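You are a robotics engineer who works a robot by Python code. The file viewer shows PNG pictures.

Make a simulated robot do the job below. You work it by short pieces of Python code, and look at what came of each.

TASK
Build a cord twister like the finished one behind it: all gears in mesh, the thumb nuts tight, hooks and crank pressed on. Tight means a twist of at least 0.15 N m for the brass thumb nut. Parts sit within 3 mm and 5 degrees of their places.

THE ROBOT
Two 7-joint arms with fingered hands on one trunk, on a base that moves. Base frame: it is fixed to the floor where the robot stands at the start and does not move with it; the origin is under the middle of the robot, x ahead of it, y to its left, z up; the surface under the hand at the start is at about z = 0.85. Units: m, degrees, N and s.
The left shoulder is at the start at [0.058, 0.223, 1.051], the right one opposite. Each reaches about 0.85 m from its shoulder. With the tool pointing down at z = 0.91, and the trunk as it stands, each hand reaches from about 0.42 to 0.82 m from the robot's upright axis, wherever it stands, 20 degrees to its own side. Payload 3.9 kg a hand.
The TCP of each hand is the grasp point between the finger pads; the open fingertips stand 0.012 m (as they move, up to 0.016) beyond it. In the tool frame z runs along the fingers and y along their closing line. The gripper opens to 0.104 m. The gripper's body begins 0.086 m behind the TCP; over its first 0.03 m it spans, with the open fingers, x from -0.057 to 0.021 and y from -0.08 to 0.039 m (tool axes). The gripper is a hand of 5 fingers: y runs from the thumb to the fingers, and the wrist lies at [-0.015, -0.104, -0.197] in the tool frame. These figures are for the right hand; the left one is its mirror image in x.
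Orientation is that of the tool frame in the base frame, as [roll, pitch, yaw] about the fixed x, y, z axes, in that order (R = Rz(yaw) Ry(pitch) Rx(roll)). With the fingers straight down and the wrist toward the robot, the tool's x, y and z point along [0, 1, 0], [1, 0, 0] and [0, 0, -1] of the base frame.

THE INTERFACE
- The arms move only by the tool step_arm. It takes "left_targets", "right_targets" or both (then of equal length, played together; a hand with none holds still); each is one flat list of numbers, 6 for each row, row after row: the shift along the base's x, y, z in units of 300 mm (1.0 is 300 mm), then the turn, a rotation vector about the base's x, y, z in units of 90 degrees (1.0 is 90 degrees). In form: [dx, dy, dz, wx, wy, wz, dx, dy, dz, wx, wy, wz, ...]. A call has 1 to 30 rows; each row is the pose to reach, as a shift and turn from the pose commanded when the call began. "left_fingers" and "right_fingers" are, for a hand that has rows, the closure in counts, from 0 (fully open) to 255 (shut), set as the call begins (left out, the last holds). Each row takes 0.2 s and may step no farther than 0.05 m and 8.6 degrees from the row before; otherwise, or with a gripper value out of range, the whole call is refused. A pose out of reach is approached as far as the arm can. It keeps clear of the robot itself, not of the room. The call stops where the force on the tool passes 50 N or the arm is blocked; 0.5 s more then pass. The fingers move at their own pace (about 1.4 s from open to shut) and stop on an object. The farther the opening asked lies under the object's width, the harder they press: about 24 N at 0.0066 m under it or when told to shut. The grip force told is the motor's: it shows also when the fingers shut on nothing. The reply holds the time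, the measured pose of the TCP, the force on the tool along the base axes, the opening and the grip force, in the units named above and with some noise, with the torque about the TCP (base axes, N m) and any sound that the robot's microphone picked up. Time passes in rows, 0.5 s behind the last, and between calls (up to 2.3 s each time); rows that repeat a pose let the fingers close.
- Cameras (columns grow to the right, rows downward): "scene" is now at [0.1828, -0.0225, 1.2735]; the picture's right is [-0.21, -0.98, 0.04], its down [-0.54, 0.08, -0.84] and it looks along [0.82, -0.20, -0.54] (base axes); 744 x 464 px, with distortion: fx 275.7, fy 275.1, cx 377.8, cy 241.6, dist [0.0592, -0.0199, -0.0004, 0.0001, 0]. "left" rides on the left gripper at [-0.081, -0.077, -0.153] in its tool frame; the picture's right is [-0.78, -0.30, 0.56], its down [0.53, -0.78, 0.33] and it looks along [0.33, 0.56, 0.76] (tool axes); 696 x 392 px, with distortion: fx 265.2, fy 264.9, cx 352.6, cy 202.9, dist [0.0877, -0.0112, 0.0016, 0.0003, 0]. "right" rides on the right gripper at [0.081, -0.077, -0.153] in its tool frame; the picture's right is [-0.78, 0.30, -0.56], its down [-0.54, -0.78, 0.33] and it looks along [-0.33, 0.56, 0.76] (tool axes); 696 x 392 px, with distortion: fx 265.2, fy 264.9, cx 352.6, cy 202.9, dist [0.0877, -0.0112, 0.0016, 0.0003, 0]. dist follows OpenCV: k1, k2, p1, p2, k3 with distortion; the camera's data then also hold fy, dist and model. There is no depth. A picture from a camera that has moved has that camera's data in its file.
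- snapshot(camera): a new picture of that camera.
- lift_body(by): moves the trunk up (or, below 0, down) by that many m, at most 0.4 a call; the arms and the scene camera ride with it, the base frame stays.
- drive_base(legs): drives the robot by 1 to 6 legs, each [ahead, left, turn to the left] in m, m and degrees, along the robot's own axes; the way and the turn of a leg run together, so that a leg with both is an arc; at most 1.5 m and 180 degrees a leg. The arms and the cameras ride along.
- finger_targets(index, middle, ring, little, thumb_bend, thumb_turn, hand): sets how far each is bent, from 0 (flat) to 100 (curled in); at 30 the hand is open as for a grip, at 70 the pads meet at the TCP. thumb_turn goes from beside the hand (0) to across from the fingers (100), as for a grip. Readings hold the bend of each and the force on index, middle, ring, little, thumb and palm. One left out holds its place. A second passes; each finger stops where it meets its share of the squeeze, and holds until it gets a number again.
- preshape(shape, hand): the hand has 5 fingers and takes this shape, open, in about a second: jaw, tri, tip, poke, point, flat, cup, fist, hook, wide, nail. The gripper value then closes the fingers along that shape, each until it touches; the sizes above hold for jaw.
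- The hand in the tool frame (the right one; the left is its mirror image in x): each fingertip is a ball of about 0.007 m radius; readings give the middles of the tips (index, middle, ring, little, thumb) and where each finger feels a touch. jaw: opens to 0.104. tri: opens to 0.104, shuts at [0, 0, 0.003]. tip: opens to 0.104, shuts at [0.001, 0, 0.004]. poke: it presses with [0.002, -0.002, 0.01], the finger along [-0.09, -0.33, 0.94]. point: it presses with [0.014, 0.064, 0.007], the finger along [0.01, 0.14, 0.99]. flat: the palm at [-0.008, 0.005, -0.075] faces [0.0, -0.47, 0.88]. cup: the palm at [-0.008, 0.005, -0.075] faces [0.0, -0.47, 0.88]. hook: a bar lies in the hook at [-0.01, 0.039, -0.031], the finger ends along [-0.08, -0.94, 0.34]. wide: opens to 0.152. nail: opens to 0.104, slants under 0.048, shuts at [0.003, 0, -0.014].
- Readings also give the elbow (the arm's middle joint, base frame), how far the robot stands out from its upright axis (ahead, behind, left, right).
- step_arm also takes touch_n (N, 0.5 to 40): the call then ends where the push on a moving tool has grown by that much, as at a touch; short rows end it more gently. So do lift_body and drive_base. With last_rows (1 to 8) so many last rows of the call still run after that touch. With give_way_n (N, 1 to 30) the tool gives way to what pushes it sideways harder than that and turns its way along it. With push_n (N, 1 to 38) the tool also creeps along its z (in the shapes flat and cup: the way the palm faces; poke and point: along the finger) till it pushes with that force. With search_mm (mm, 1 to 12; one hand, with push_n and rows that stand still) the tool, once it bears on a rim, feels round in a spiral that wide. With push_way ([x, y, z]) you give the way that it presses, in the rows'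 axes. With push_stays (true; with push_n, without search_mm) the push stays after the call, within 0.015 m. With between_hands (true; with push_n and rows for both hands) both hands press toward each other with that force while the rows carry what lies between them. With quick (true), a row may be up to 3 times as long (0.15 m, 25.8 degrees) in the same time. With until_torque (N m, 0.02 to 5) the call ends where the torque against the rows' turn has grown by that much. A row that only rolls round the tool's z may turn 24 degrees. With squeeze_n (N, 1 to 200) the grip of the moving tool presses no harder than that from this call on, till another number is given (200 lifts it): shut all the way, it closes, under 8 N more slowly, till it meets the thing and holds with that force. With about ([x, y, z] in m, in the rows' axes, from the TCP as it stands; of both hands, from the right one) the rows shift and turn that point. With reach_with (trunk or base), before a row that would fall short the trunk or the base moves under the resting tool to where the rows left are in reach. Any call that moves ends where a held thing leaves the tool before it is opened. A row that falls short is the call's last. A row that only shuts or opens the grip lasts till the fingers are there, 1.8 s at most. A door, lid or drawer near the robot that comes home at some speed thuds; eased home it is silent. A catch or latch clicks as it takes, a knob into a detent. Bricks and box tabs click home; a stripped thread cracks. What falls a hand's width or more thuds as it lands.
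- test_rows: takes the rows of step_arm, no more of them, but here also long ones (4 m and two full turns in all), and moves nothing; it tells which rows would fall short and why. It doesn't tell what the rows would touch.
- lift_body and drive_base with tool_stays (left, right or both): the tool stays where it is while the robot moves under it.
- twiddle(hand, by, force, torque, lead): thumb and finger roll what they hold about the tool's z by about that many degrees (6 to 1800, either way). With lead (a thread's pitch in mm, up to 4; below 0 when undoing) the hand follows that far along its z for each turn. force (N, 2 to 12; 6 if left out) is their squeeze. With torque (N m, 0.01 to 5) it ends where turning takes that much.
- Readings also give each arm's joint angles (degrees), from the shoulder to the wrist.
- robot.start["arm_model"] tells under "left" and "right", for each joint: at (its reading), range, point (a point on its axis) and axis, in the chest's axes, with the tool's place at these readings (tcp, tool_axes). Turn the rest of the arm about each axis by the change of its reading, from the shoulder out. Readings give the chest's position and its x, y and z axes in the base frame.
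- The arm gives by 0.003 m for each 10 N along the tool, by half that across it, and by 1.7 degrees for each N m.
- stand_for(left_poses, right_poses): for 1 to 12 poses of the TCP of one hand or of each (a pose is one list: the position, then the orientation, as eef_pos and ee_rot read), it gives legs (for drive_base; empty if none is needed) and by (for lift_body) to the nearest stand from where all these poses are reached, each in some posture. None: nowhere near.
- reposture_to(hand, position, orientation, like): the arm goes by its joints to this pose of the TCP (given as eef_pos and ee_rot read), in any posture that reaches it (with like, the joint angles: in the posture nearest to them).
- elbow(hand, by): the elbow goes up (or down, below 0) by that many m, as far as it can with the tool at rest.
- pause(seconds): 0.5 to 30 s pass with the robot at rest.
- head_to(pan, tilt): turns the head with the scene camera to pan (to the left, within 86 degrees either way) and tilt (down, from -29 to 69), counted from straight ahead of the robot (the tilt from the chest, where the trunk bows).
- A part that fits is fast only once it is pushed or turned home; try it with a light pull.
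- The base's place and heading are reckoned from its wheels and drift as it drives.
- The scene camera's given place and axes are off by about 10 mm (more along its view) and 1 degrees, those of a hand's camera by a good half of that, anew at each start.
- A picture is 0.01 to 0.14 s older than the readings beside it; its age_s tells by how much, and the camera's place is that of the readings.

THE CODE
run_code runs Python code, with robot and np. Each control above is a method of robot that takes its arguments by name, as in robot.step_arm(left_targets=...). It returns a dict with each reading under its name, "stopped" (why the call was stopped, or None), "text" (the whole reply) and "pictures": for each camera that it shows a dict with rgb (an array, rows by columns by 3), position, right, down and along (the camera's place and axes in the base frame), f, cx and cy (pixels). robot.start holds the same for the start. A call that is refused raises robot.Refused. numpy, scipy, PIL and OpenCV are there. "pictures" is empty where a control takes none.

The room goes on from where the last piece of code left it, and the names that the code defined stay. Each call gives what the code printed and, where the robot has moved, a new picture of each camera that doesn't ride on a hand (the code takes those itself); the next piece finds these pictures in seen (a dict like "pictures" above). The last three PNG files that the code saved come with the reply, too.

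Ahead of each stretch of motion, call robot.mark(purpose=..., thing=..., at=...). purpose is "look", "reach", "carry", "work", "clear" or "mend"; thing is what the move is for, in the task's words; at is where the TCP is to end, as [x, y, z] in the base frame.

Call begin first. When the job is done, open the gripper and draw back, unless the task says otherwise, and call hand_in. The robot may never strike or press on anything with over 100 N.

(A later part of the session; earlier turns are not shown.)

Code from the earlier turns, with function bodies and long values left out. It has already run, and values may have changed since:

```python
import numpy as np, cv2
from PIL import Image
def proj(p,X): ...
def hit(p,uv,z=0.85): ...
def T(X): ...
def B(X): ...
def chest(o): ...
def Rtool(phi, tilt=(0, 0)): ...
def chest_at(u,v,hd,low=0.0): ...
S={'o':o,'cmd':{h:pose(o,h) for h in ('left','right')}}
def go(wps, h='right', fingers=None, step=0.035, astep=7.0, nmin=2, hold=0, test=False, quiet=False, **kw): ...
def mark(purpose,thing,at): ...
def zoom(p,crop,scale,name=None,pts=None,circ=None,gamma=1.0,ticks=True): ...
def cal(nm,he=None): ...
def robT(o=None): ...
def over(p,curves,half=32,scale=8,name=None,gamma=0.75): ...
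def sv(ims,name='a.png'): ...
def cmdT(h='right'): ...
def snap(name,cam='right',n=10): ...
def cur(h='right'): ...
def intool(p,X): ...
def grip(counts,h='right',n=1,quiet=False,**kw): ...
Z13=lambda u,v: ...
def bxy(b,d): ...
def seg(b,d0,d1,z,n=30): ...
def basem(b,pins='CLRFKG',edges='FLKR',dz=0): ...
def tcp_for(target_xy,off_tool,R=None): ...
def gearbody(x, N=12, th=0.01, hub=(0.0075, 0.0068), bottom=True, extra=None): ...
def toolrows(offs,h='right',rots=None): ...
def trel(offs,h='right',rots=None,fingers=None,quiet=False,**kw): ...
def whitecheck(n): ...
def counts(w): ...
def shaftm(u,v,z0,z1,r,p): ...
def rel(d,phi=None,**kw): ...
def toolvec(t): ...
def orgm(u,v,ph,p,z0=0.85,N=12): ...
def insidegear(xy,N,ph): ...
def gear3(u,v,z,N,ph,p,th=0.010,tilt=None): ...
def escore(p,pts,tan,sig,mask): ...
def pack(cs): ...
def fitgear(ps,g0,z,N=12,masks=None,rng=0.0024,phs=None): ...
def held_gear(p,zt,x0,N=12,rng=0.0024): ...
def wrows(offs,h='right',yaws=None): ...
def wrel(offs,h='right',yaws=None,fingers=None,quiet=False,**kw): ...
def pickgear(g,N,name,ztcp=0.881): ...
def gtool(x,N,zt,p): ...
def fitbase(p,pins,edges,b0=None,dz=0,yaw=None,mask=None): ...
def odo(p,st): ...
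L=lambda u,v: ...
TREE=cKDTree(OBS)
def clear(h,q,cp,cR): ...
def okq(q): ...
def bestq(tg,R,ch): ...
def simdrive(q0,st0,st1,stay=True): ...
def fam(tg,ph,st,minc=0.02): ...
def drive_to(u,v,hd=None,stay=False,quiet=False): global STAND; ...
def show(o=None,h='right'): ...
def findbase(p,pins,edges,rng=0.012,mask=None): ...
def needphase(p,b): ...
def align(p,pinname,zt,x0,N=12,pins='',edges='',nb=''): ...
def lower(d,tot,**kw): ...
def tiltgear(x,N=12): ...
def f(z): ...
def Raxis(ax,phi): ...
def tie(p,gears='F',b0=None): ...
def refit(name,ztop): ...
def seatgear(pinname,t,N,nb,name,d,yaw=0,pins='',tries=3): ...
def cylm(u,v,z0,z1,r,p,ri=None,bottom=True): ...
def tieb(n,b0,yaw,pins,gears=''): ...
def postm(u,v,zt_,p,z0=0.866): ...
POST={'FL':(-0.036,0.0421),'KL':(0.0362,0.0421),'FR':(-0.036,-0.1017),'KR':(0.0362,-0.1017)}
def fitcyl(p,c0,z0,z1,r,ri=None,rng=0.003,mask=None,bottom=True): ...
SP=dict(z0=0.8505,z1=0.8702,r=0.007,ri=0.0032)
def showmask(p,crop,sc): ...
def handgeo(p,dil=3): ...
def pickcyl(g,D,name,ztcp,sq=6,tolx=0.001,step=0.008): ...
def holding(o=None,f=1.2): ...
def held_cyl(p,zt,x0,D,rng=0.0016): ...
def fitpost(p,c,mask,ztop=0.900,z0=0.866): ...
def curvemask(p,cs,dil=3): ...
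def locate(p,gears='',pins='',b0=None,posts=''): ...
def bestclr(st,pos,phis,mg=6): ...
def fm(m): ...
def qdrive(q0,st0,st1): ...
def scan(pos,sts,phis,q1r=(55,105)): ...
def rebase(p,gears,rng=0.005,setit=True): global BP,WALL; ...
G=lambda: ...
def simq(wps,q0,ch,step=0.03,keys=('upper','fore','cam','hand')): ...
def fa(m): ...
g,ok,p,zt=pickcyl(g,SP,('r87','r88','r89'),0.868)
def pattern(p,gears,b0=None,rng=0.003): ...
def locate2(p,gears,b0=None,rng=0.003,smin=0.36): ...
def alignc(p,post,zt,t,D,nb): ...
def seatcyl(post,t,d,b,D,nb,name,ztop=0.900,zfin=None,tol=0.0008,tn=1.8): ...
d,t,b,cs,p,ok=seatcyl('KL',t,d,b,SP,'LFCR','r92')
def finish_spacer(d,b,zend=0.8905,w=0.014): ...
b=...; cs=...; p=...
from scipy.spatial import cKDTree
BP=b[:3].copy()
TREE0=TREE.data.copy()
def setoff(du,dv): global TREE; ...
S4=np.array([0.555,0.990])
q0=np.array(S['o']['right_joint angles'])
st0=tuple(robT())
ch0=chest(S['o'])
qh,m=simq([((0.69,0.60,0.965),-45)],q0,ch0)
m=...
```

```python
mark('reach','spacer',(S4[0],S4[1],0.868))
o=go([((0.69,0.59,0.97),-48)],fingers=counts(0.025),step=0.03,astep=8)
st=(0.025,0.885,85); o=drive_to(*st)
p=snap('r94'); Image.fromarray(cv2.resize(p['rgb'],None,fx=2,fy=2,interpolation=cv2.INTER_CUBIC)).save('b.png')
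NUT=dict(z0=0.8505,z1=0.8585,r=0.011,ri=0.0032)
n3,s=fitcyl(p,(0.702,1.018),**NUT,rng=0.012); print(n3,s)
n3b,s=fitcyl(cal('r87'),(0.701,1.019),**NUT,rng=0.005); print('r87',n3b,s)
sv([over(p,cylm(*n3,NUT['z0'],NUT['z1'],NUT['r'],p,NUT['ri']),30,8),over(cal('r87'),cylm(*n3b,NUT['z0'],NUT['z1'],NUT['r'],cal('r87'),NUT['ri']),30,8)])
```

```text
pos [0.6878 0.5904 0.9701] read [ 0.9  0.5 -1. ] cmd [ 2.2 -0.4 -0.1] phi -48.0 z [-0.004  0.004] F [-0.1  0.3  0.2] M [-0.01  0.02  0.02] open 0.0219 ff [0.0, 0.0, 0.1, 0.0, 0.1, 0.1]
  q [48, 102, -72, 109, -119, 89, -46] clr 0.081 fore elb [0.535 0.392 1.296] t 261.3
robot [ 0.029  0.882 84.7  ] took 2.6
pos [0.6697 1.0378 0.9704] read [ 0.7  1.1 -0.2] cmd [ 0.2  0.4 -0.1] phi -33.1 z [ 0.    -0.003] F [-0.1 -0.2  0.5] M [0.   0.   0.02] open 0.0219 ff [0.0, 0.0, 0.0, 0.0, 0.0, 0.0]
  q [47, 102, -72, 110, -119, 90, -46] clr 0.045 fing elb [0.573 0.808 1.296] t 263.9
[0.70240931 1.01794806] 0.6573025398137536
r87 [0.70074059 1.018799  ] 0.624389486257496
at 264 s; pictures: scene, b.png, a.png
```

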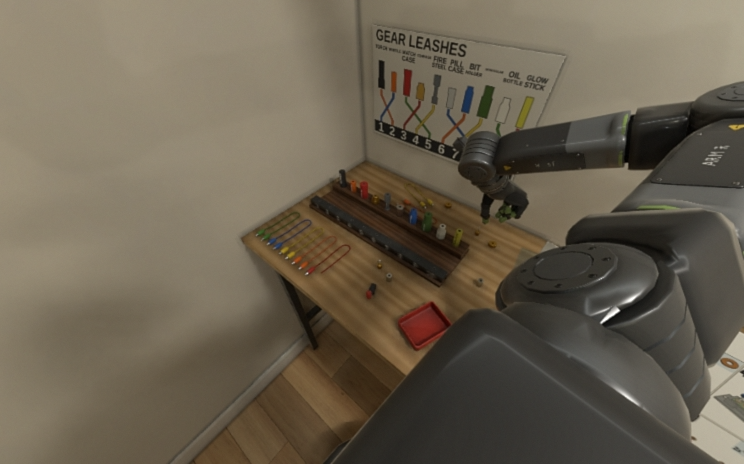

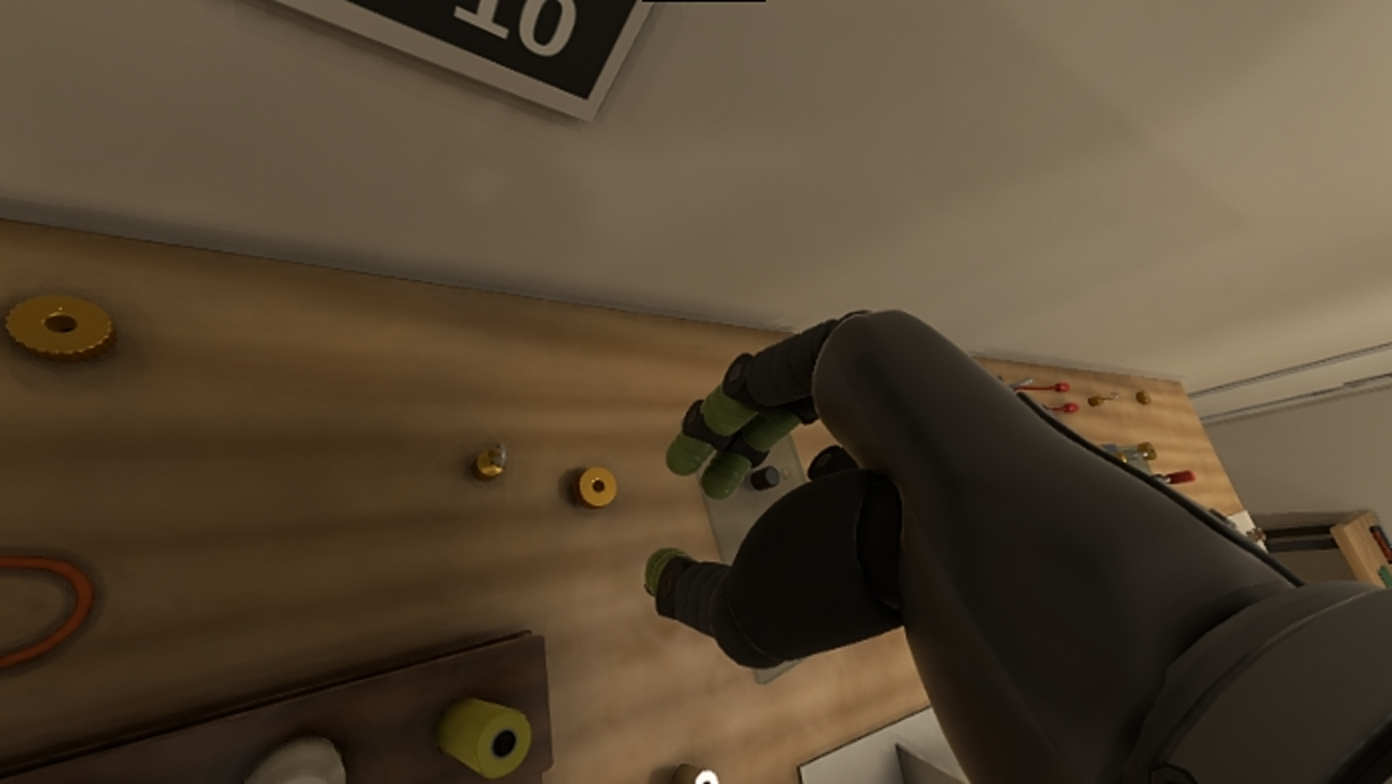

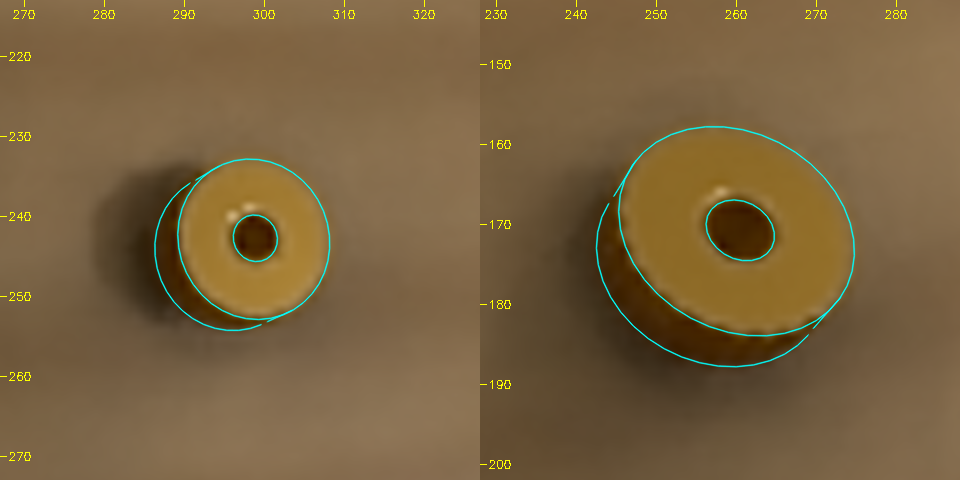

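```python
g=T(hit(p,[(353,388.5)],0.8702)[0])[:2]; print(g); phi=-80
wps=[((0.635,1.0,0.95),-52),((g[0]+0.02,g[1],0.915),-74),((g[0],g[1],0.897),phi),((g[0],g[1],0.892),phi)]
qa,m=simq(wps+[((g[0],g[1],0.868),phi)],S['o']['right_joint angles'],chest(S['o'])); print(qa.round(0),fa(m))
if m['c']>0.02 and np.linalg.norm(g-S4)<0.008:
    o=go(wps,step=0.018,astep=6)
    p=snap('r95'); g,s=fitcyl(p,g,**SP,rng=0.006); print(g,s,intool(p,(*g,0.864)))
    sv([over(p,cylm(*g,SP['z0'],SP['z1'],SP['r'],p,SP['ri']),60,6)]); Image.fromarray(cv2.resize(p['rgb'],None,fx=2,fy=2,interpolation=cv2.INTER_CUBIC)).save('b.png')
```

```text
[0.55878769 0.98459969]
[ 43.  91. -82. 109. -99.  90.   6.] 0.033f e0.000 j6:19 q6:89 dq6 up76 fo33 ha50 ca59 fi31 wa141
pos [0.559  0.9842 0.8917] read [ 0.5  1.5 -0.7] cmd [-0.2  0.4  0.3] phi -80.0 z [0.001 0.001] F [ 0.5 -0.4  0.1] M [ 0.01 -0.    0.01] open 0.0219 ff [0.0, 0.0, 0.0, 0.0, 0.0, 0.0]
  q [43, 94, -79, 112, -98, 93, 6] clr 0.04 fore elb [0.579 0.841 1.262] t 267.1
[0.55362656 0.98670532] 0.5418469971979805 [-0.00490059 -0.00333264  0.02770547]
at 267 s; pictures: scene, a.png, b.png
```

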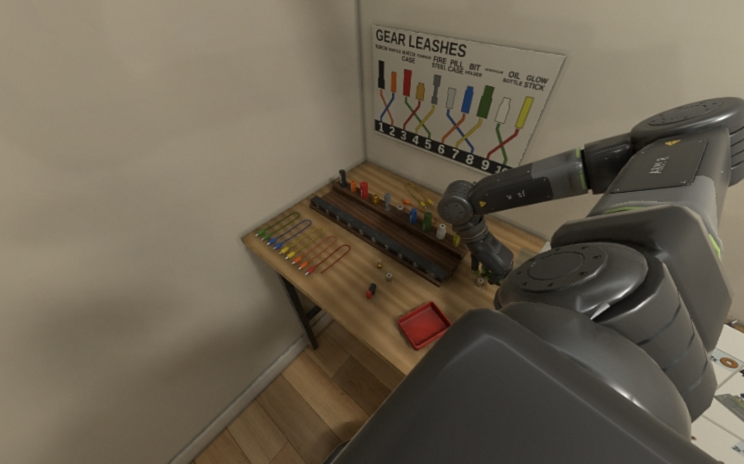

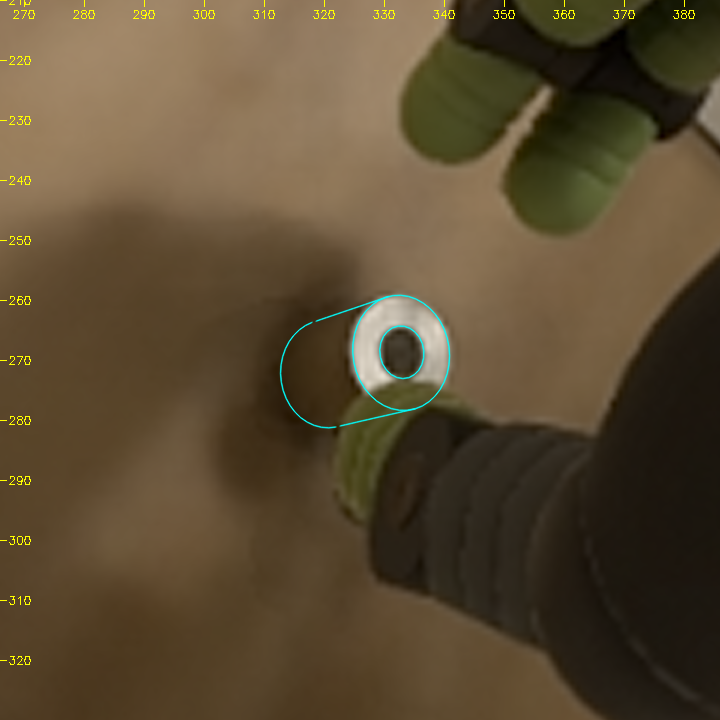

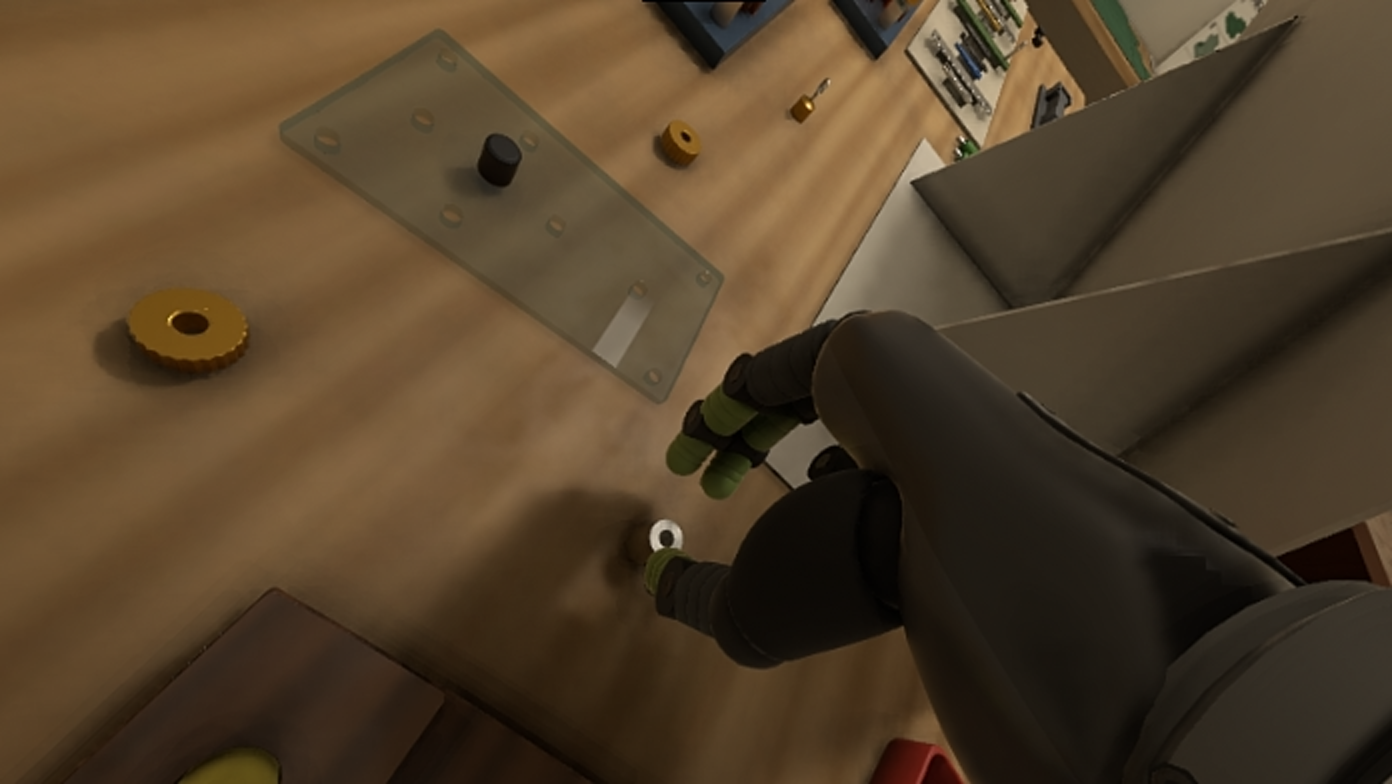

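```python
g,ok,p,zt=pickcyl(g,SP,('r95','r96','r97'),0.8675); print(ok,zt)
```

```text
pos [0.554  0.9872 0.8673] read [ 0.6  0.9 -0.9] cmd [0.1 1.  0.5] phi -79.9 z [-0.    -0.001] F [ 0.7 -0.5  0.6] M [-0.01  0.    0.02] open 0.0219 ff [0.0, 0.0, 0.0, 0.0, 0.0, 0.0]
  q [41, 90, -80, 109, -99, 90, 7] clr 0.029 fing elb [0.58  0.853 1.248] t 268.6
[0.55371251 0.98644367] 0.71 [-0.00036489  0.00067738  0.00383433]
pos [0.554  0.988  0.8681] read [ 0.6  0.4 -1.4] cmd [ 0.1  0.2 -0.3] phi -79.9 z [0.001 0.002] F [0.5 0.2 0.2] M [0.   0.01 0.02] open 0.003 ff [3.4, 3.0, 0.1, 0.0, 5.8, 0.0]
  q [41, 90, -80, 109, -99, 90, 7] clr 0.028 fing elb [0.58  0.853 1.248] t 269.8
[0.0087, 0.0112, 0.0048] [0.0005, -0.0097, 0.0022] [[0.0043, 0.0072, 0.0042], [-0.0048, 0.0043, 0.004], None, None, [0.0, -0.0037, 0.0026]]
top below tcp -0.0028 [ 0.00022361  0.00258016 -0.00208192] 0.4
True -0.0027611637024007596
at 270 s; pictures: scene, a.png
```

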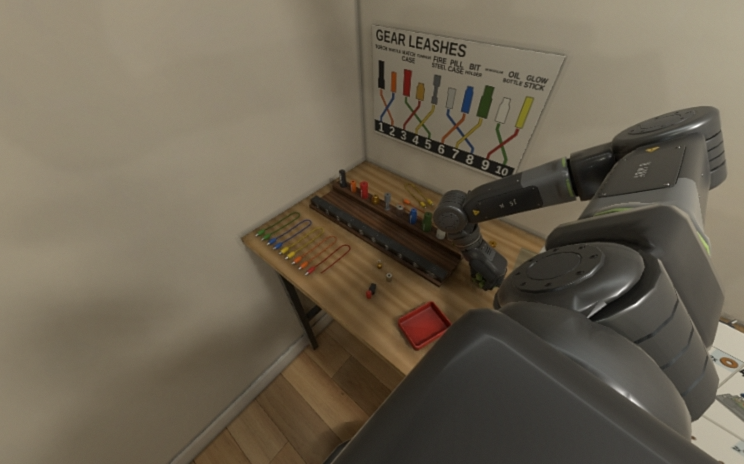

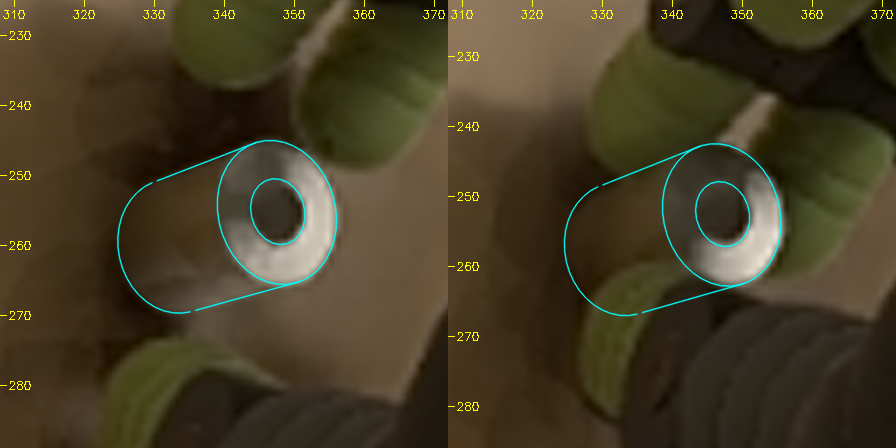

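```python
t=np.array([0.0003,0.0024,zt]); KR=bxy(BP,POST['KR']); c=cmdT()
wps=[(c+[0.003,0,0.025],-78),((0.615,0.988,0.93),-50),((0.675,1.005,0.958),-10),((0.705,1.03,0.965),15)]
q,m=simq(wps,S['o']['right_joint angles'],chest(S['o'])); print(fa(m)); st=(0.03,0.57,70)
q=simdrive(q,robT(),st,False); qa,m2=simq([((KR[0],KR[1],0.93),2),((KR[0],KR[1],0.891),2)],q,chest_at(*st)); print(qa.round(0),fa(m2))
mark('carry','spacer',(KR[0],KR[1],0.8905))
if m['c']>0.02:
  o=go(wps,step=0.022,astep=8); print(holding())
  if holding():
    o=drive_to(*st); print(holding())
    p=snap('r98'); Image.fromarray(cv2.resize(p['rgb'],None,fx=2,fy=2,interpolation=cv2.INTER_CUBIC)).save('b.png')
    b,cs=rebase(p,'LFKCRG',0.008)
```

```text
0.038f e0.000 j6:20 q6:44 dq5 up82 fo38 ha63 ca78 fi33 wa157
  drive end [  39.  116.  -80.  112. -133.   44.  -79.] tcp [0.723 0.544 0.965] phi 0 elbow [0.502 0.327 1.357] worst (0.072, 'fore') err 0.000 margin j5 31 min|q6| 44
[  38.  104.  -85.   94. -138.   34.  -78.] 0.062h e0.000 j5:26 q6:34 dq7 up138 fo104 ha62 ca123 fi75 wa96
pos [0.7052 1.0312 0.9658] read [ 0.9  1.4 -0.2] cmd [-0.2 -1.2 -0.8] phi 14.8 z [0.004 0.004] F [ 0.9 -0.7  0.8] M [-0.02 -0.02 -0.01] open 0.0019 ff [3.6, 4.1, 0.0, 0.0, 6.7, 0.0]
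  q [42, 116, -81, 112, -134, 45, -79] clr 0.079 fore elb [0.549 0.761 1.354] t 273.4
True
robot [ 0.03   0.562 71.1  ] took 2.8
pos [0.7228 0.5473 0.9662] read [-0.3  0.5 -1.1] cmd [-0.1  0.2 -0.4] phi 1.0 z [0.005 0.005] F [-1.2 -0.5 -0.2] M [ 0.04  0.01 -0.01] open 0.0019 ff [3.6, 4.1, 0.0, 0.0, 6.6, 0.0]
  q [42, 116, -81, 112, -134, 45, -79] clr 0.088 fing elb [0.507 0.322 1.354] t 276.2
True
L [0.  5.1] ph 18.6 s 0.70
F [0.2 4.8] ph 19.7 s 0.69
K [0.3 5.3] ph 19.0 s 0.70
C [0.1 4.9] ph 27.8 s 0.81
R [0.3 5. ] ph 19.0 s 0.69
G [0.6 4.9] ph 0.9 s 0.63
BP [0.73480695 0.64260606 1.09386189] -> [0.735  0.6476 1.399 ]
at 276 s; pictures: scene, b.png
```

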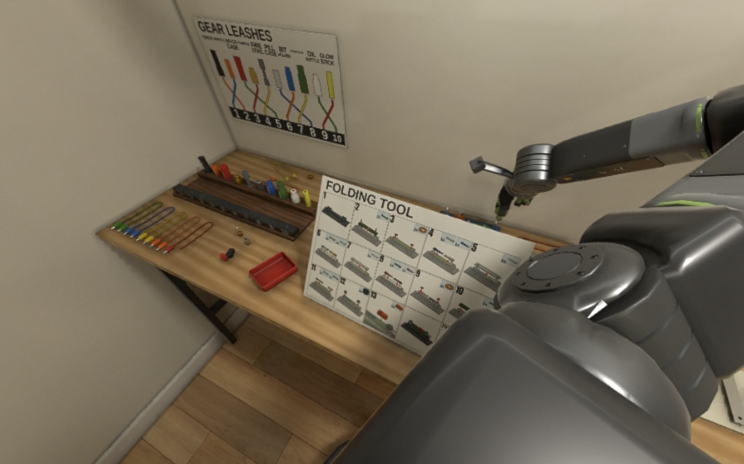

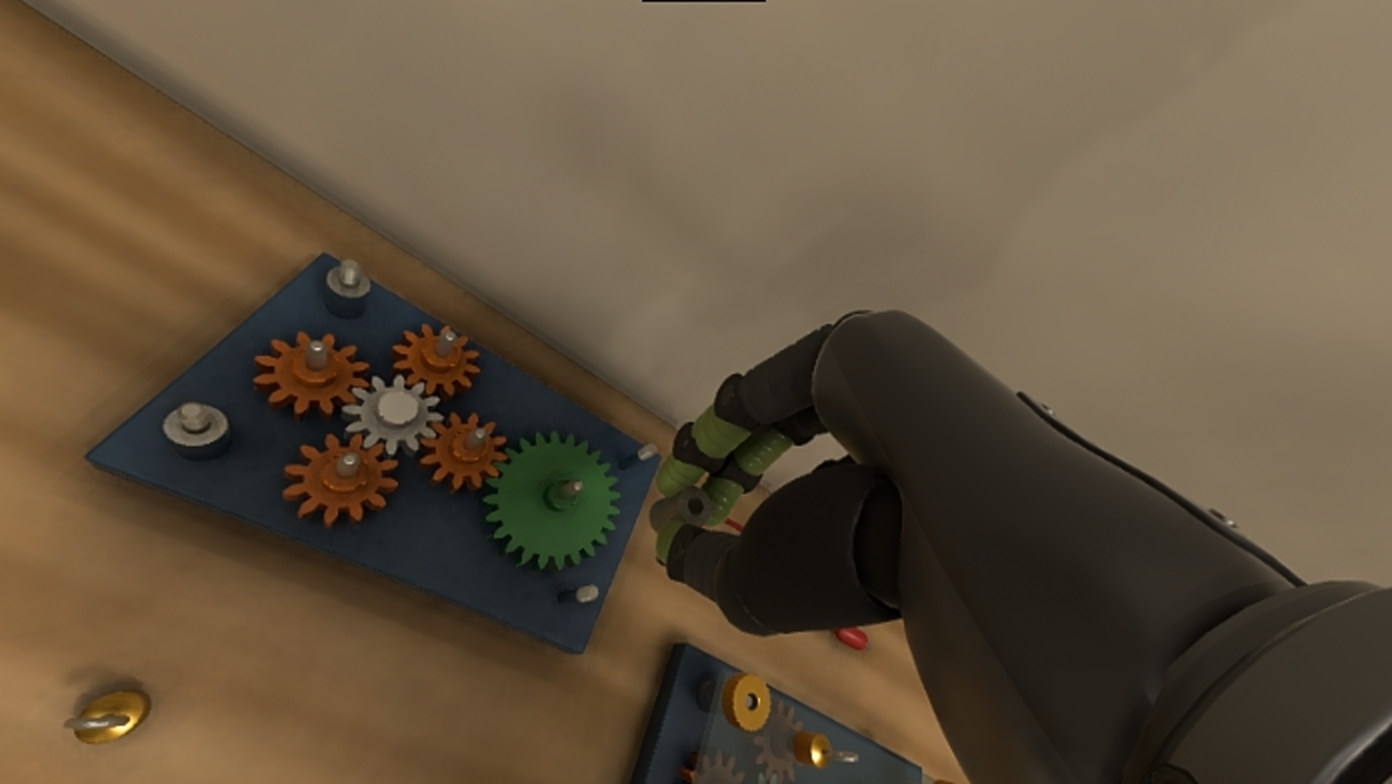

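```python
b,cs,msg=locate2(p,'LFKCRG'); print(b,msg); BP=b[:3].copy(); WALL=BP[0]+0.080
ims=[over(p,postm(*bxy(b,POST[k]),0.9+b[3],p,0.866+b[3]),18,14) for k in ('KR','FR')]
t,s,cv=held_cyl(p,zt,t,SP); print(t,s); ims.append(over(p,cv,18,14)); sv(ims,'b.png')
KR=bxy(BP,POST['KR']); phi=2; xy=tcp_for(KR,t,Rtool(phi)); print(xy,WALL-xy[0]); zh=0.900+0.0197+zt+0.006
o=go([((xy[0]-0.012,xy[1],0.945),phi),((xy[0]-0.0005,xy[1],0.933),phi),((xy[0]-0.0005,xy[1],zh),phi)],step=0.016,astep=4)
p=snap('r99'); d,t,b,cs=alignc(p,'KR',zt,t,SP,'LFKCRG')
zoom(p,(250,200,400,350),6,'a.png',circ=[proj(p,B(c)) for c in cs],gamma=0.7)
```

```text
[0.73491358 0.64756994 1.4403231  0.00024582]  L0.69 F0.70 K0.70 C0.81 R0.69 G0.63 res 0.14
[ 0.0004506   0.00202981 -0.00276254] 0.296423941665668
[0.7716456  0.54629083] 0.043267980407784346
pos [0.77   0.5472 0.923 ] read [-0.   0.3  0.5] cmd [ 1.2 -0.9 -0.1] phi 2.0 z [0.002 0.004] F [-0.4  0.5  0.4] M [-0.05  0.01 -0.02] open 0.0019 ff [4.6, 4.6, 0.0, 0.0, 6.8, 0.1]
  q [39, 108, -83, 98, -133, 38, -82] clr 0.08 hand elb [0.529 0.348 1.322] t 277.8
base [ 0.7338  0.6486  1.4166 -0.0008]  L0.70 F0.72 K0.70 C0.85 R0.73 G0.60 res 0.09 | held [ 0.0005  0.002  -0.0028] 0.28 bottom z (base frame) 0.9069 MOVE [0.5  0.06]
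at 278 s; pictures: scene, b.png, a.png
```

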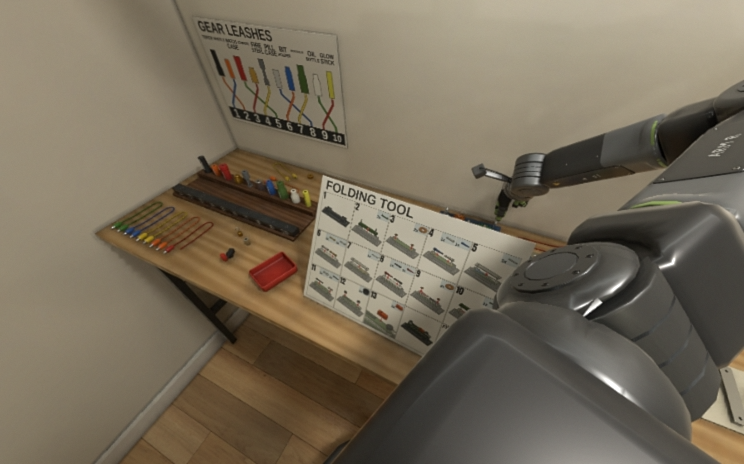

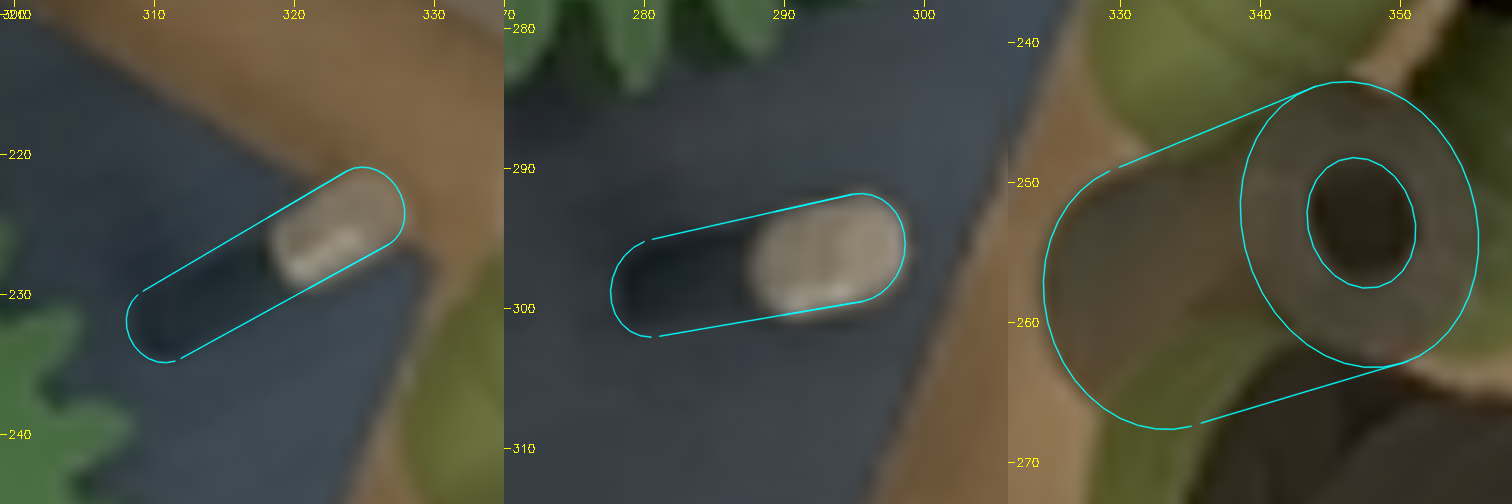

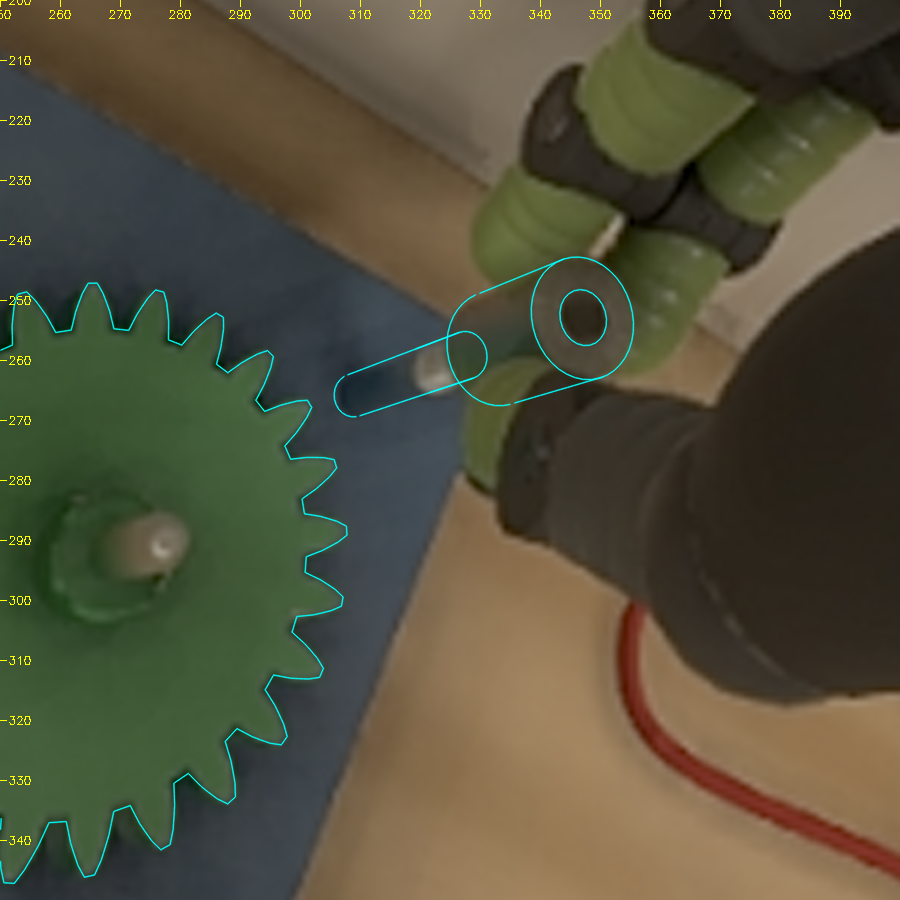

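```python
BP=b[:3].copy()
d,t,b,cs,p,ok=seatcyl('KR',t,d-[0.0002,0.0001],b,SP,'LFKCRG','r100'); print(ok)
sv([zoom(p,(290,215,380,315),7,circ=[proj(p,B(c)) for c in cs],gamma=0.7),zoom(p,(290,215,380,315),7,gamma=0.7)],'b.png')
if ok and np.linalg.norm(d)<0.002 and finish_spacer(d,b,w=0.013):
    c=cmdT(); o=go([(c+[0,0,0.022],None),(c+[-0.012,0.004,0.045],None),(c+[-0.04,0.04,0.07],5)],step=0.018)
    p=snap('r101'); b,cs,msg=locate2(p,'LFKCRG'); print(b,msg); cs=cylm(*bxy(b,POST['KR']),0.866+b[3],0.886+b[3],0.007,p)
    zoom(p,(200,160,420,370),5,'a.png',circ=[proj(p,B(c)) for c in cs],gamma=0.7)
```

```text
base [ 0.7345  0.6478  1.4631 -0.0016]  L0.68 F0.71 K0.71 C0.85 R0.71 G0.57 res 0.13 | held [ 0.0004  0.0018 -0.0028] 0.26 bottom z (base frame) 0.9023 MOVE [ 0.44 -0.27]
pos [0.771  0.5476 0.9083] read [ 1.1  0.7 -0.3] cmd [ 0.2 -1.1  2. ] phi 2.0 z [0.001 0.003] F [-0.4 -0.2  0.1] M [-0.03 -0.01  0.01] open 0.0018 ff [3.7, 5.3, 0.0, 0.0, 6.7, 0.1]
  q [39, 106, -84, 96, -135, 37, -80] clr 0.072 hand elb [0.533 0.353 1.314] t 280.4
[[0.0042, 0.0055, 0.0049], [-0.0044, 0.0049, 0.0059], None, None, [-0.0004, -0.0046, 0.0042]]
base [ 0.7343  0.648   1.441  -0.0019]  L0.68 F0.71 K0.70 C0.85 R0.72 G0.57 res 0.12 | held [ 0.0003  0.0018 -0.0028] 0.23 bottom z (base frame) 0.8932 MOVE [ 0.24 -0.72]
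True
pos [0.7695 0.5477 0.9048] read [ 0.5  0.6 -0.3] cmd [ 0.2  0.2 -0.1] phi 2.0 z [0.001 0.004] F [ 0.2  0.4 -0.1] M [ 0.01 -0.    0.01] open 0.002 ff [4.5, 5.4, 0.1, 0.0, 6.4, 0.0]
  q [39, 106, -84, 96, -136, 37, -79] clr 0.07 hand elb [0.534 0.354 1.313] t 281.5
  STOPPED: stopped in row 3 (right hand): the force on the tool changed by as much as was asked; the commanded pose now l
[[0.0044, 0.006, 0.0033], [-0.0049, 0.005, 0.0043], None, None, [-0.0014, -0.0046, 0.003]]
at 281 s; pictures: scene, b.png
```

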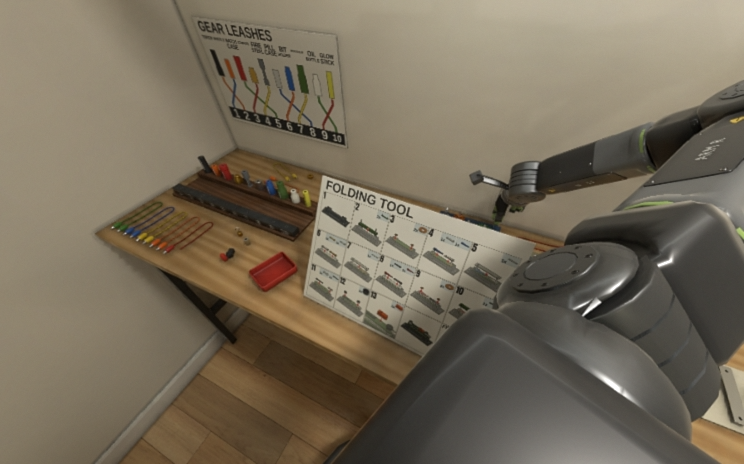

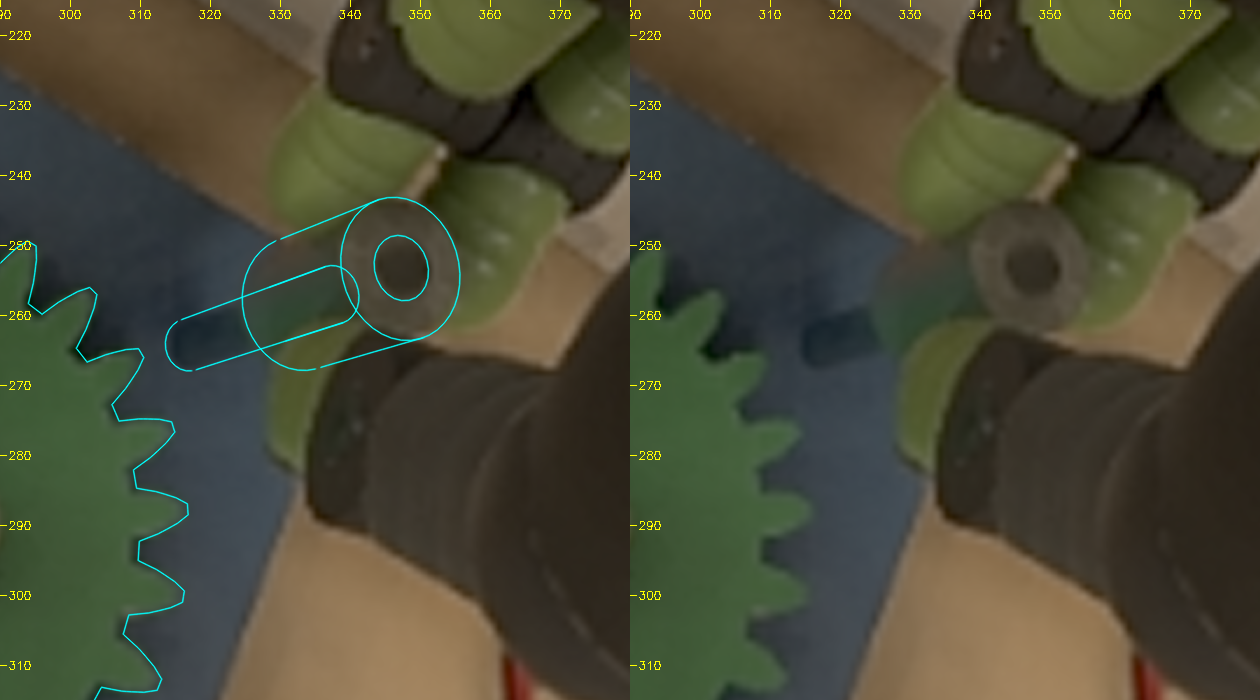

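```python
p=snap('r102'); d,t,b,cs=alignc(p,'KR',zt,t,SP,'LFKCRG')
sv([zoom(p,(290,215,380,315),7,circ=[proj(p,B(c)) for c in cs],gamma=0.7),zoom(p,(290,215,380,315),7,gamma=0.7)],'b.png')
if holding() and np.linalg.norm(d)<0.002 and finish_spacer(d,b,w=0.013):
    c=cmdT(); o=go([(c+[0,0,0.022],None),(c+[-0.012,0.004,0.045],None),(c+[-0.04,0.04,0.07],5)],step=0.018)
    p=snap('r101'); b,cs,msg=locate2(p,'LFKCRG'); print(b,msg); cs=cylm(*bxy(b,POST['KR']),0.866+b[3],0.886+b[3],0.007,p)
    zoom(p,(200,160,420,370),5,'a.png',circ=[proj(p,B(c)) for c in cs],gamma=0.7)
```

```text
base [ 0.7333  0.6482  1.4344 -0.0015]  L0.68 F0.72 K0.69 C0.84 R0.72 G0.56 res 0.11 | held [-0.0004  0.0019 -0.0028] 0.22 bottom z (base frame) 0.8895 MOVE [0.5  0.03]
pos [0.77   0.5473 0.904 ] read [ 0.8  0.5 -0.4] cmd [ 0.3  0.2 -0.1] phi 2.1 z [0.    0.005] F [ 0.1 -0.1  0. ] M [-0.   -0.03  0.01] open 0.002 ff [4.6, 4.5, 0.1, 0.0, 6.5, 0.2]
  q [39, 106, -84, 96, -136, 36, -79] clr 0.069 hand elb [0.535 0.354 1.313] t 282.5
  STOPPED: stopped in row 2 (right hand): the force on the tool changed by as much as was asked; the commanded pose now l
[[0.0048, 0.0062, 0.0041], [-0.0054, 0.0052, 0.0037], None, None, [0.0004, -0.0048, 0.0033]]
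at 282 s; pictures: scene, b.png
```

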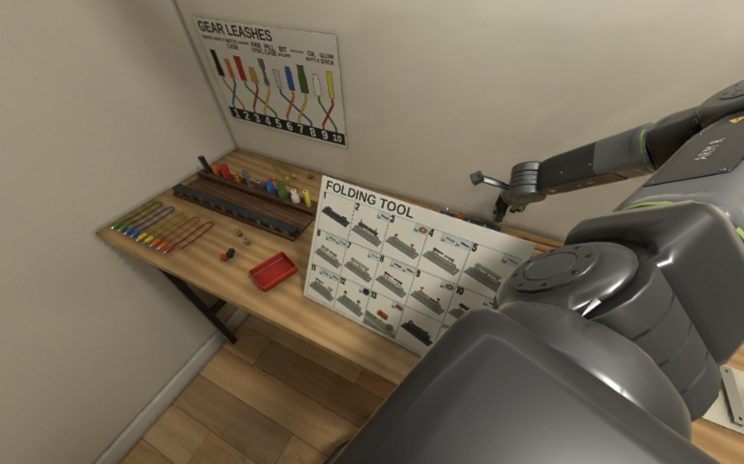

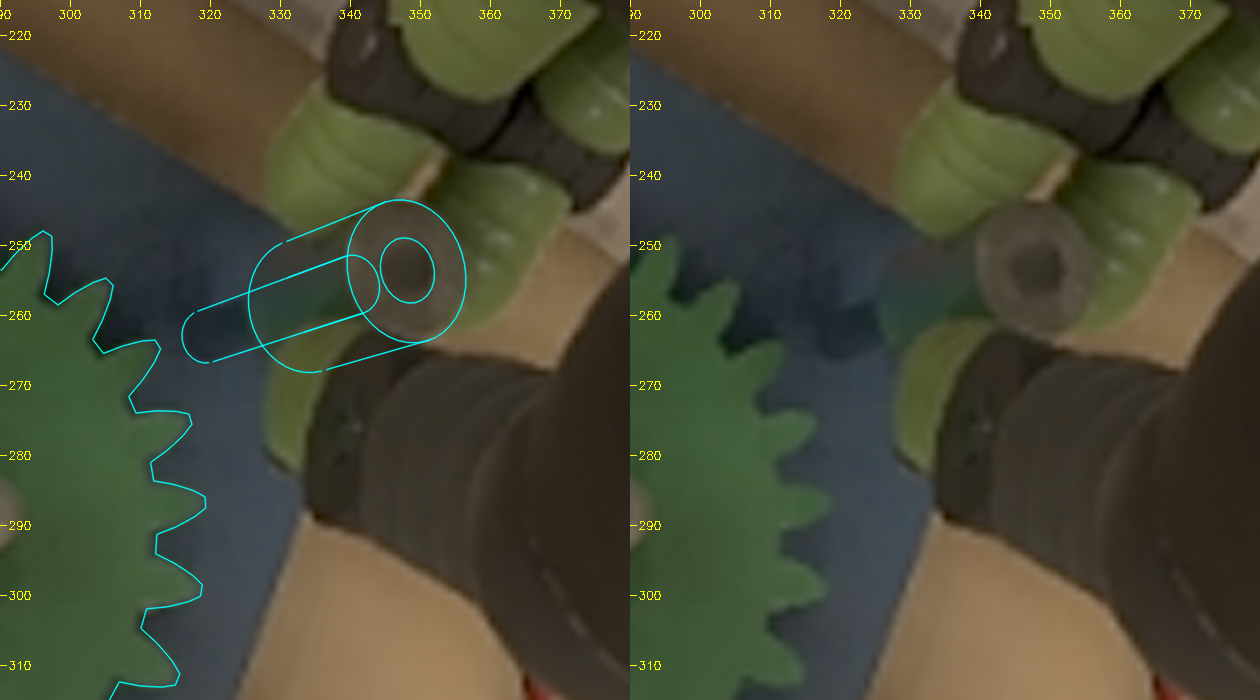

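```python
c=cur(); mark('clear','spacer',(c[0],c[1],0.93))
o=grip(counts(0.013)); print(o['right_fingertips'])
p=snap('r103'); b,cs,msg=locate2(p,'LFKCRG'); cs=cylm(*bxy(b,POST['KR']),0.866+b[3],0.886+b[3],0.007,p)
sv([zoom(p,(290,215,380,315),7,circ=[proj(p,B(c)) for c in cs],gamma=0.7),zoom(p,(290,215,380,315),7,gamma=0.7)],'b.png')
```

```text
pos [0.77   0.5464 0.9056] read [-0.2  0.4  1.5] cmd [ 0.3  1.  -1.8] phi 2.0 z [0.002 0.004] F [ 0.  -0.6  0.4] M [0. 0. 0.] open 0.0107 ff [0.0, 0.0, 0.0, 0.0, 0.1, 0.1]
  q [39, 106, -84, 96, -136, 36, -79] clr 0.07 hand elb [0.534 0.354 1.313] t 284.0
[[0.0091, 0.0142, 0.0037], [-0.0086, 0.0146, 0.0052], [-0.0251, -0.0073, -0.0572], [-0.0379, -0.0077, -0.063], [-0.0007, -0.0147, 0.0027]]
at 284 s; pictures: scene, b.png
```

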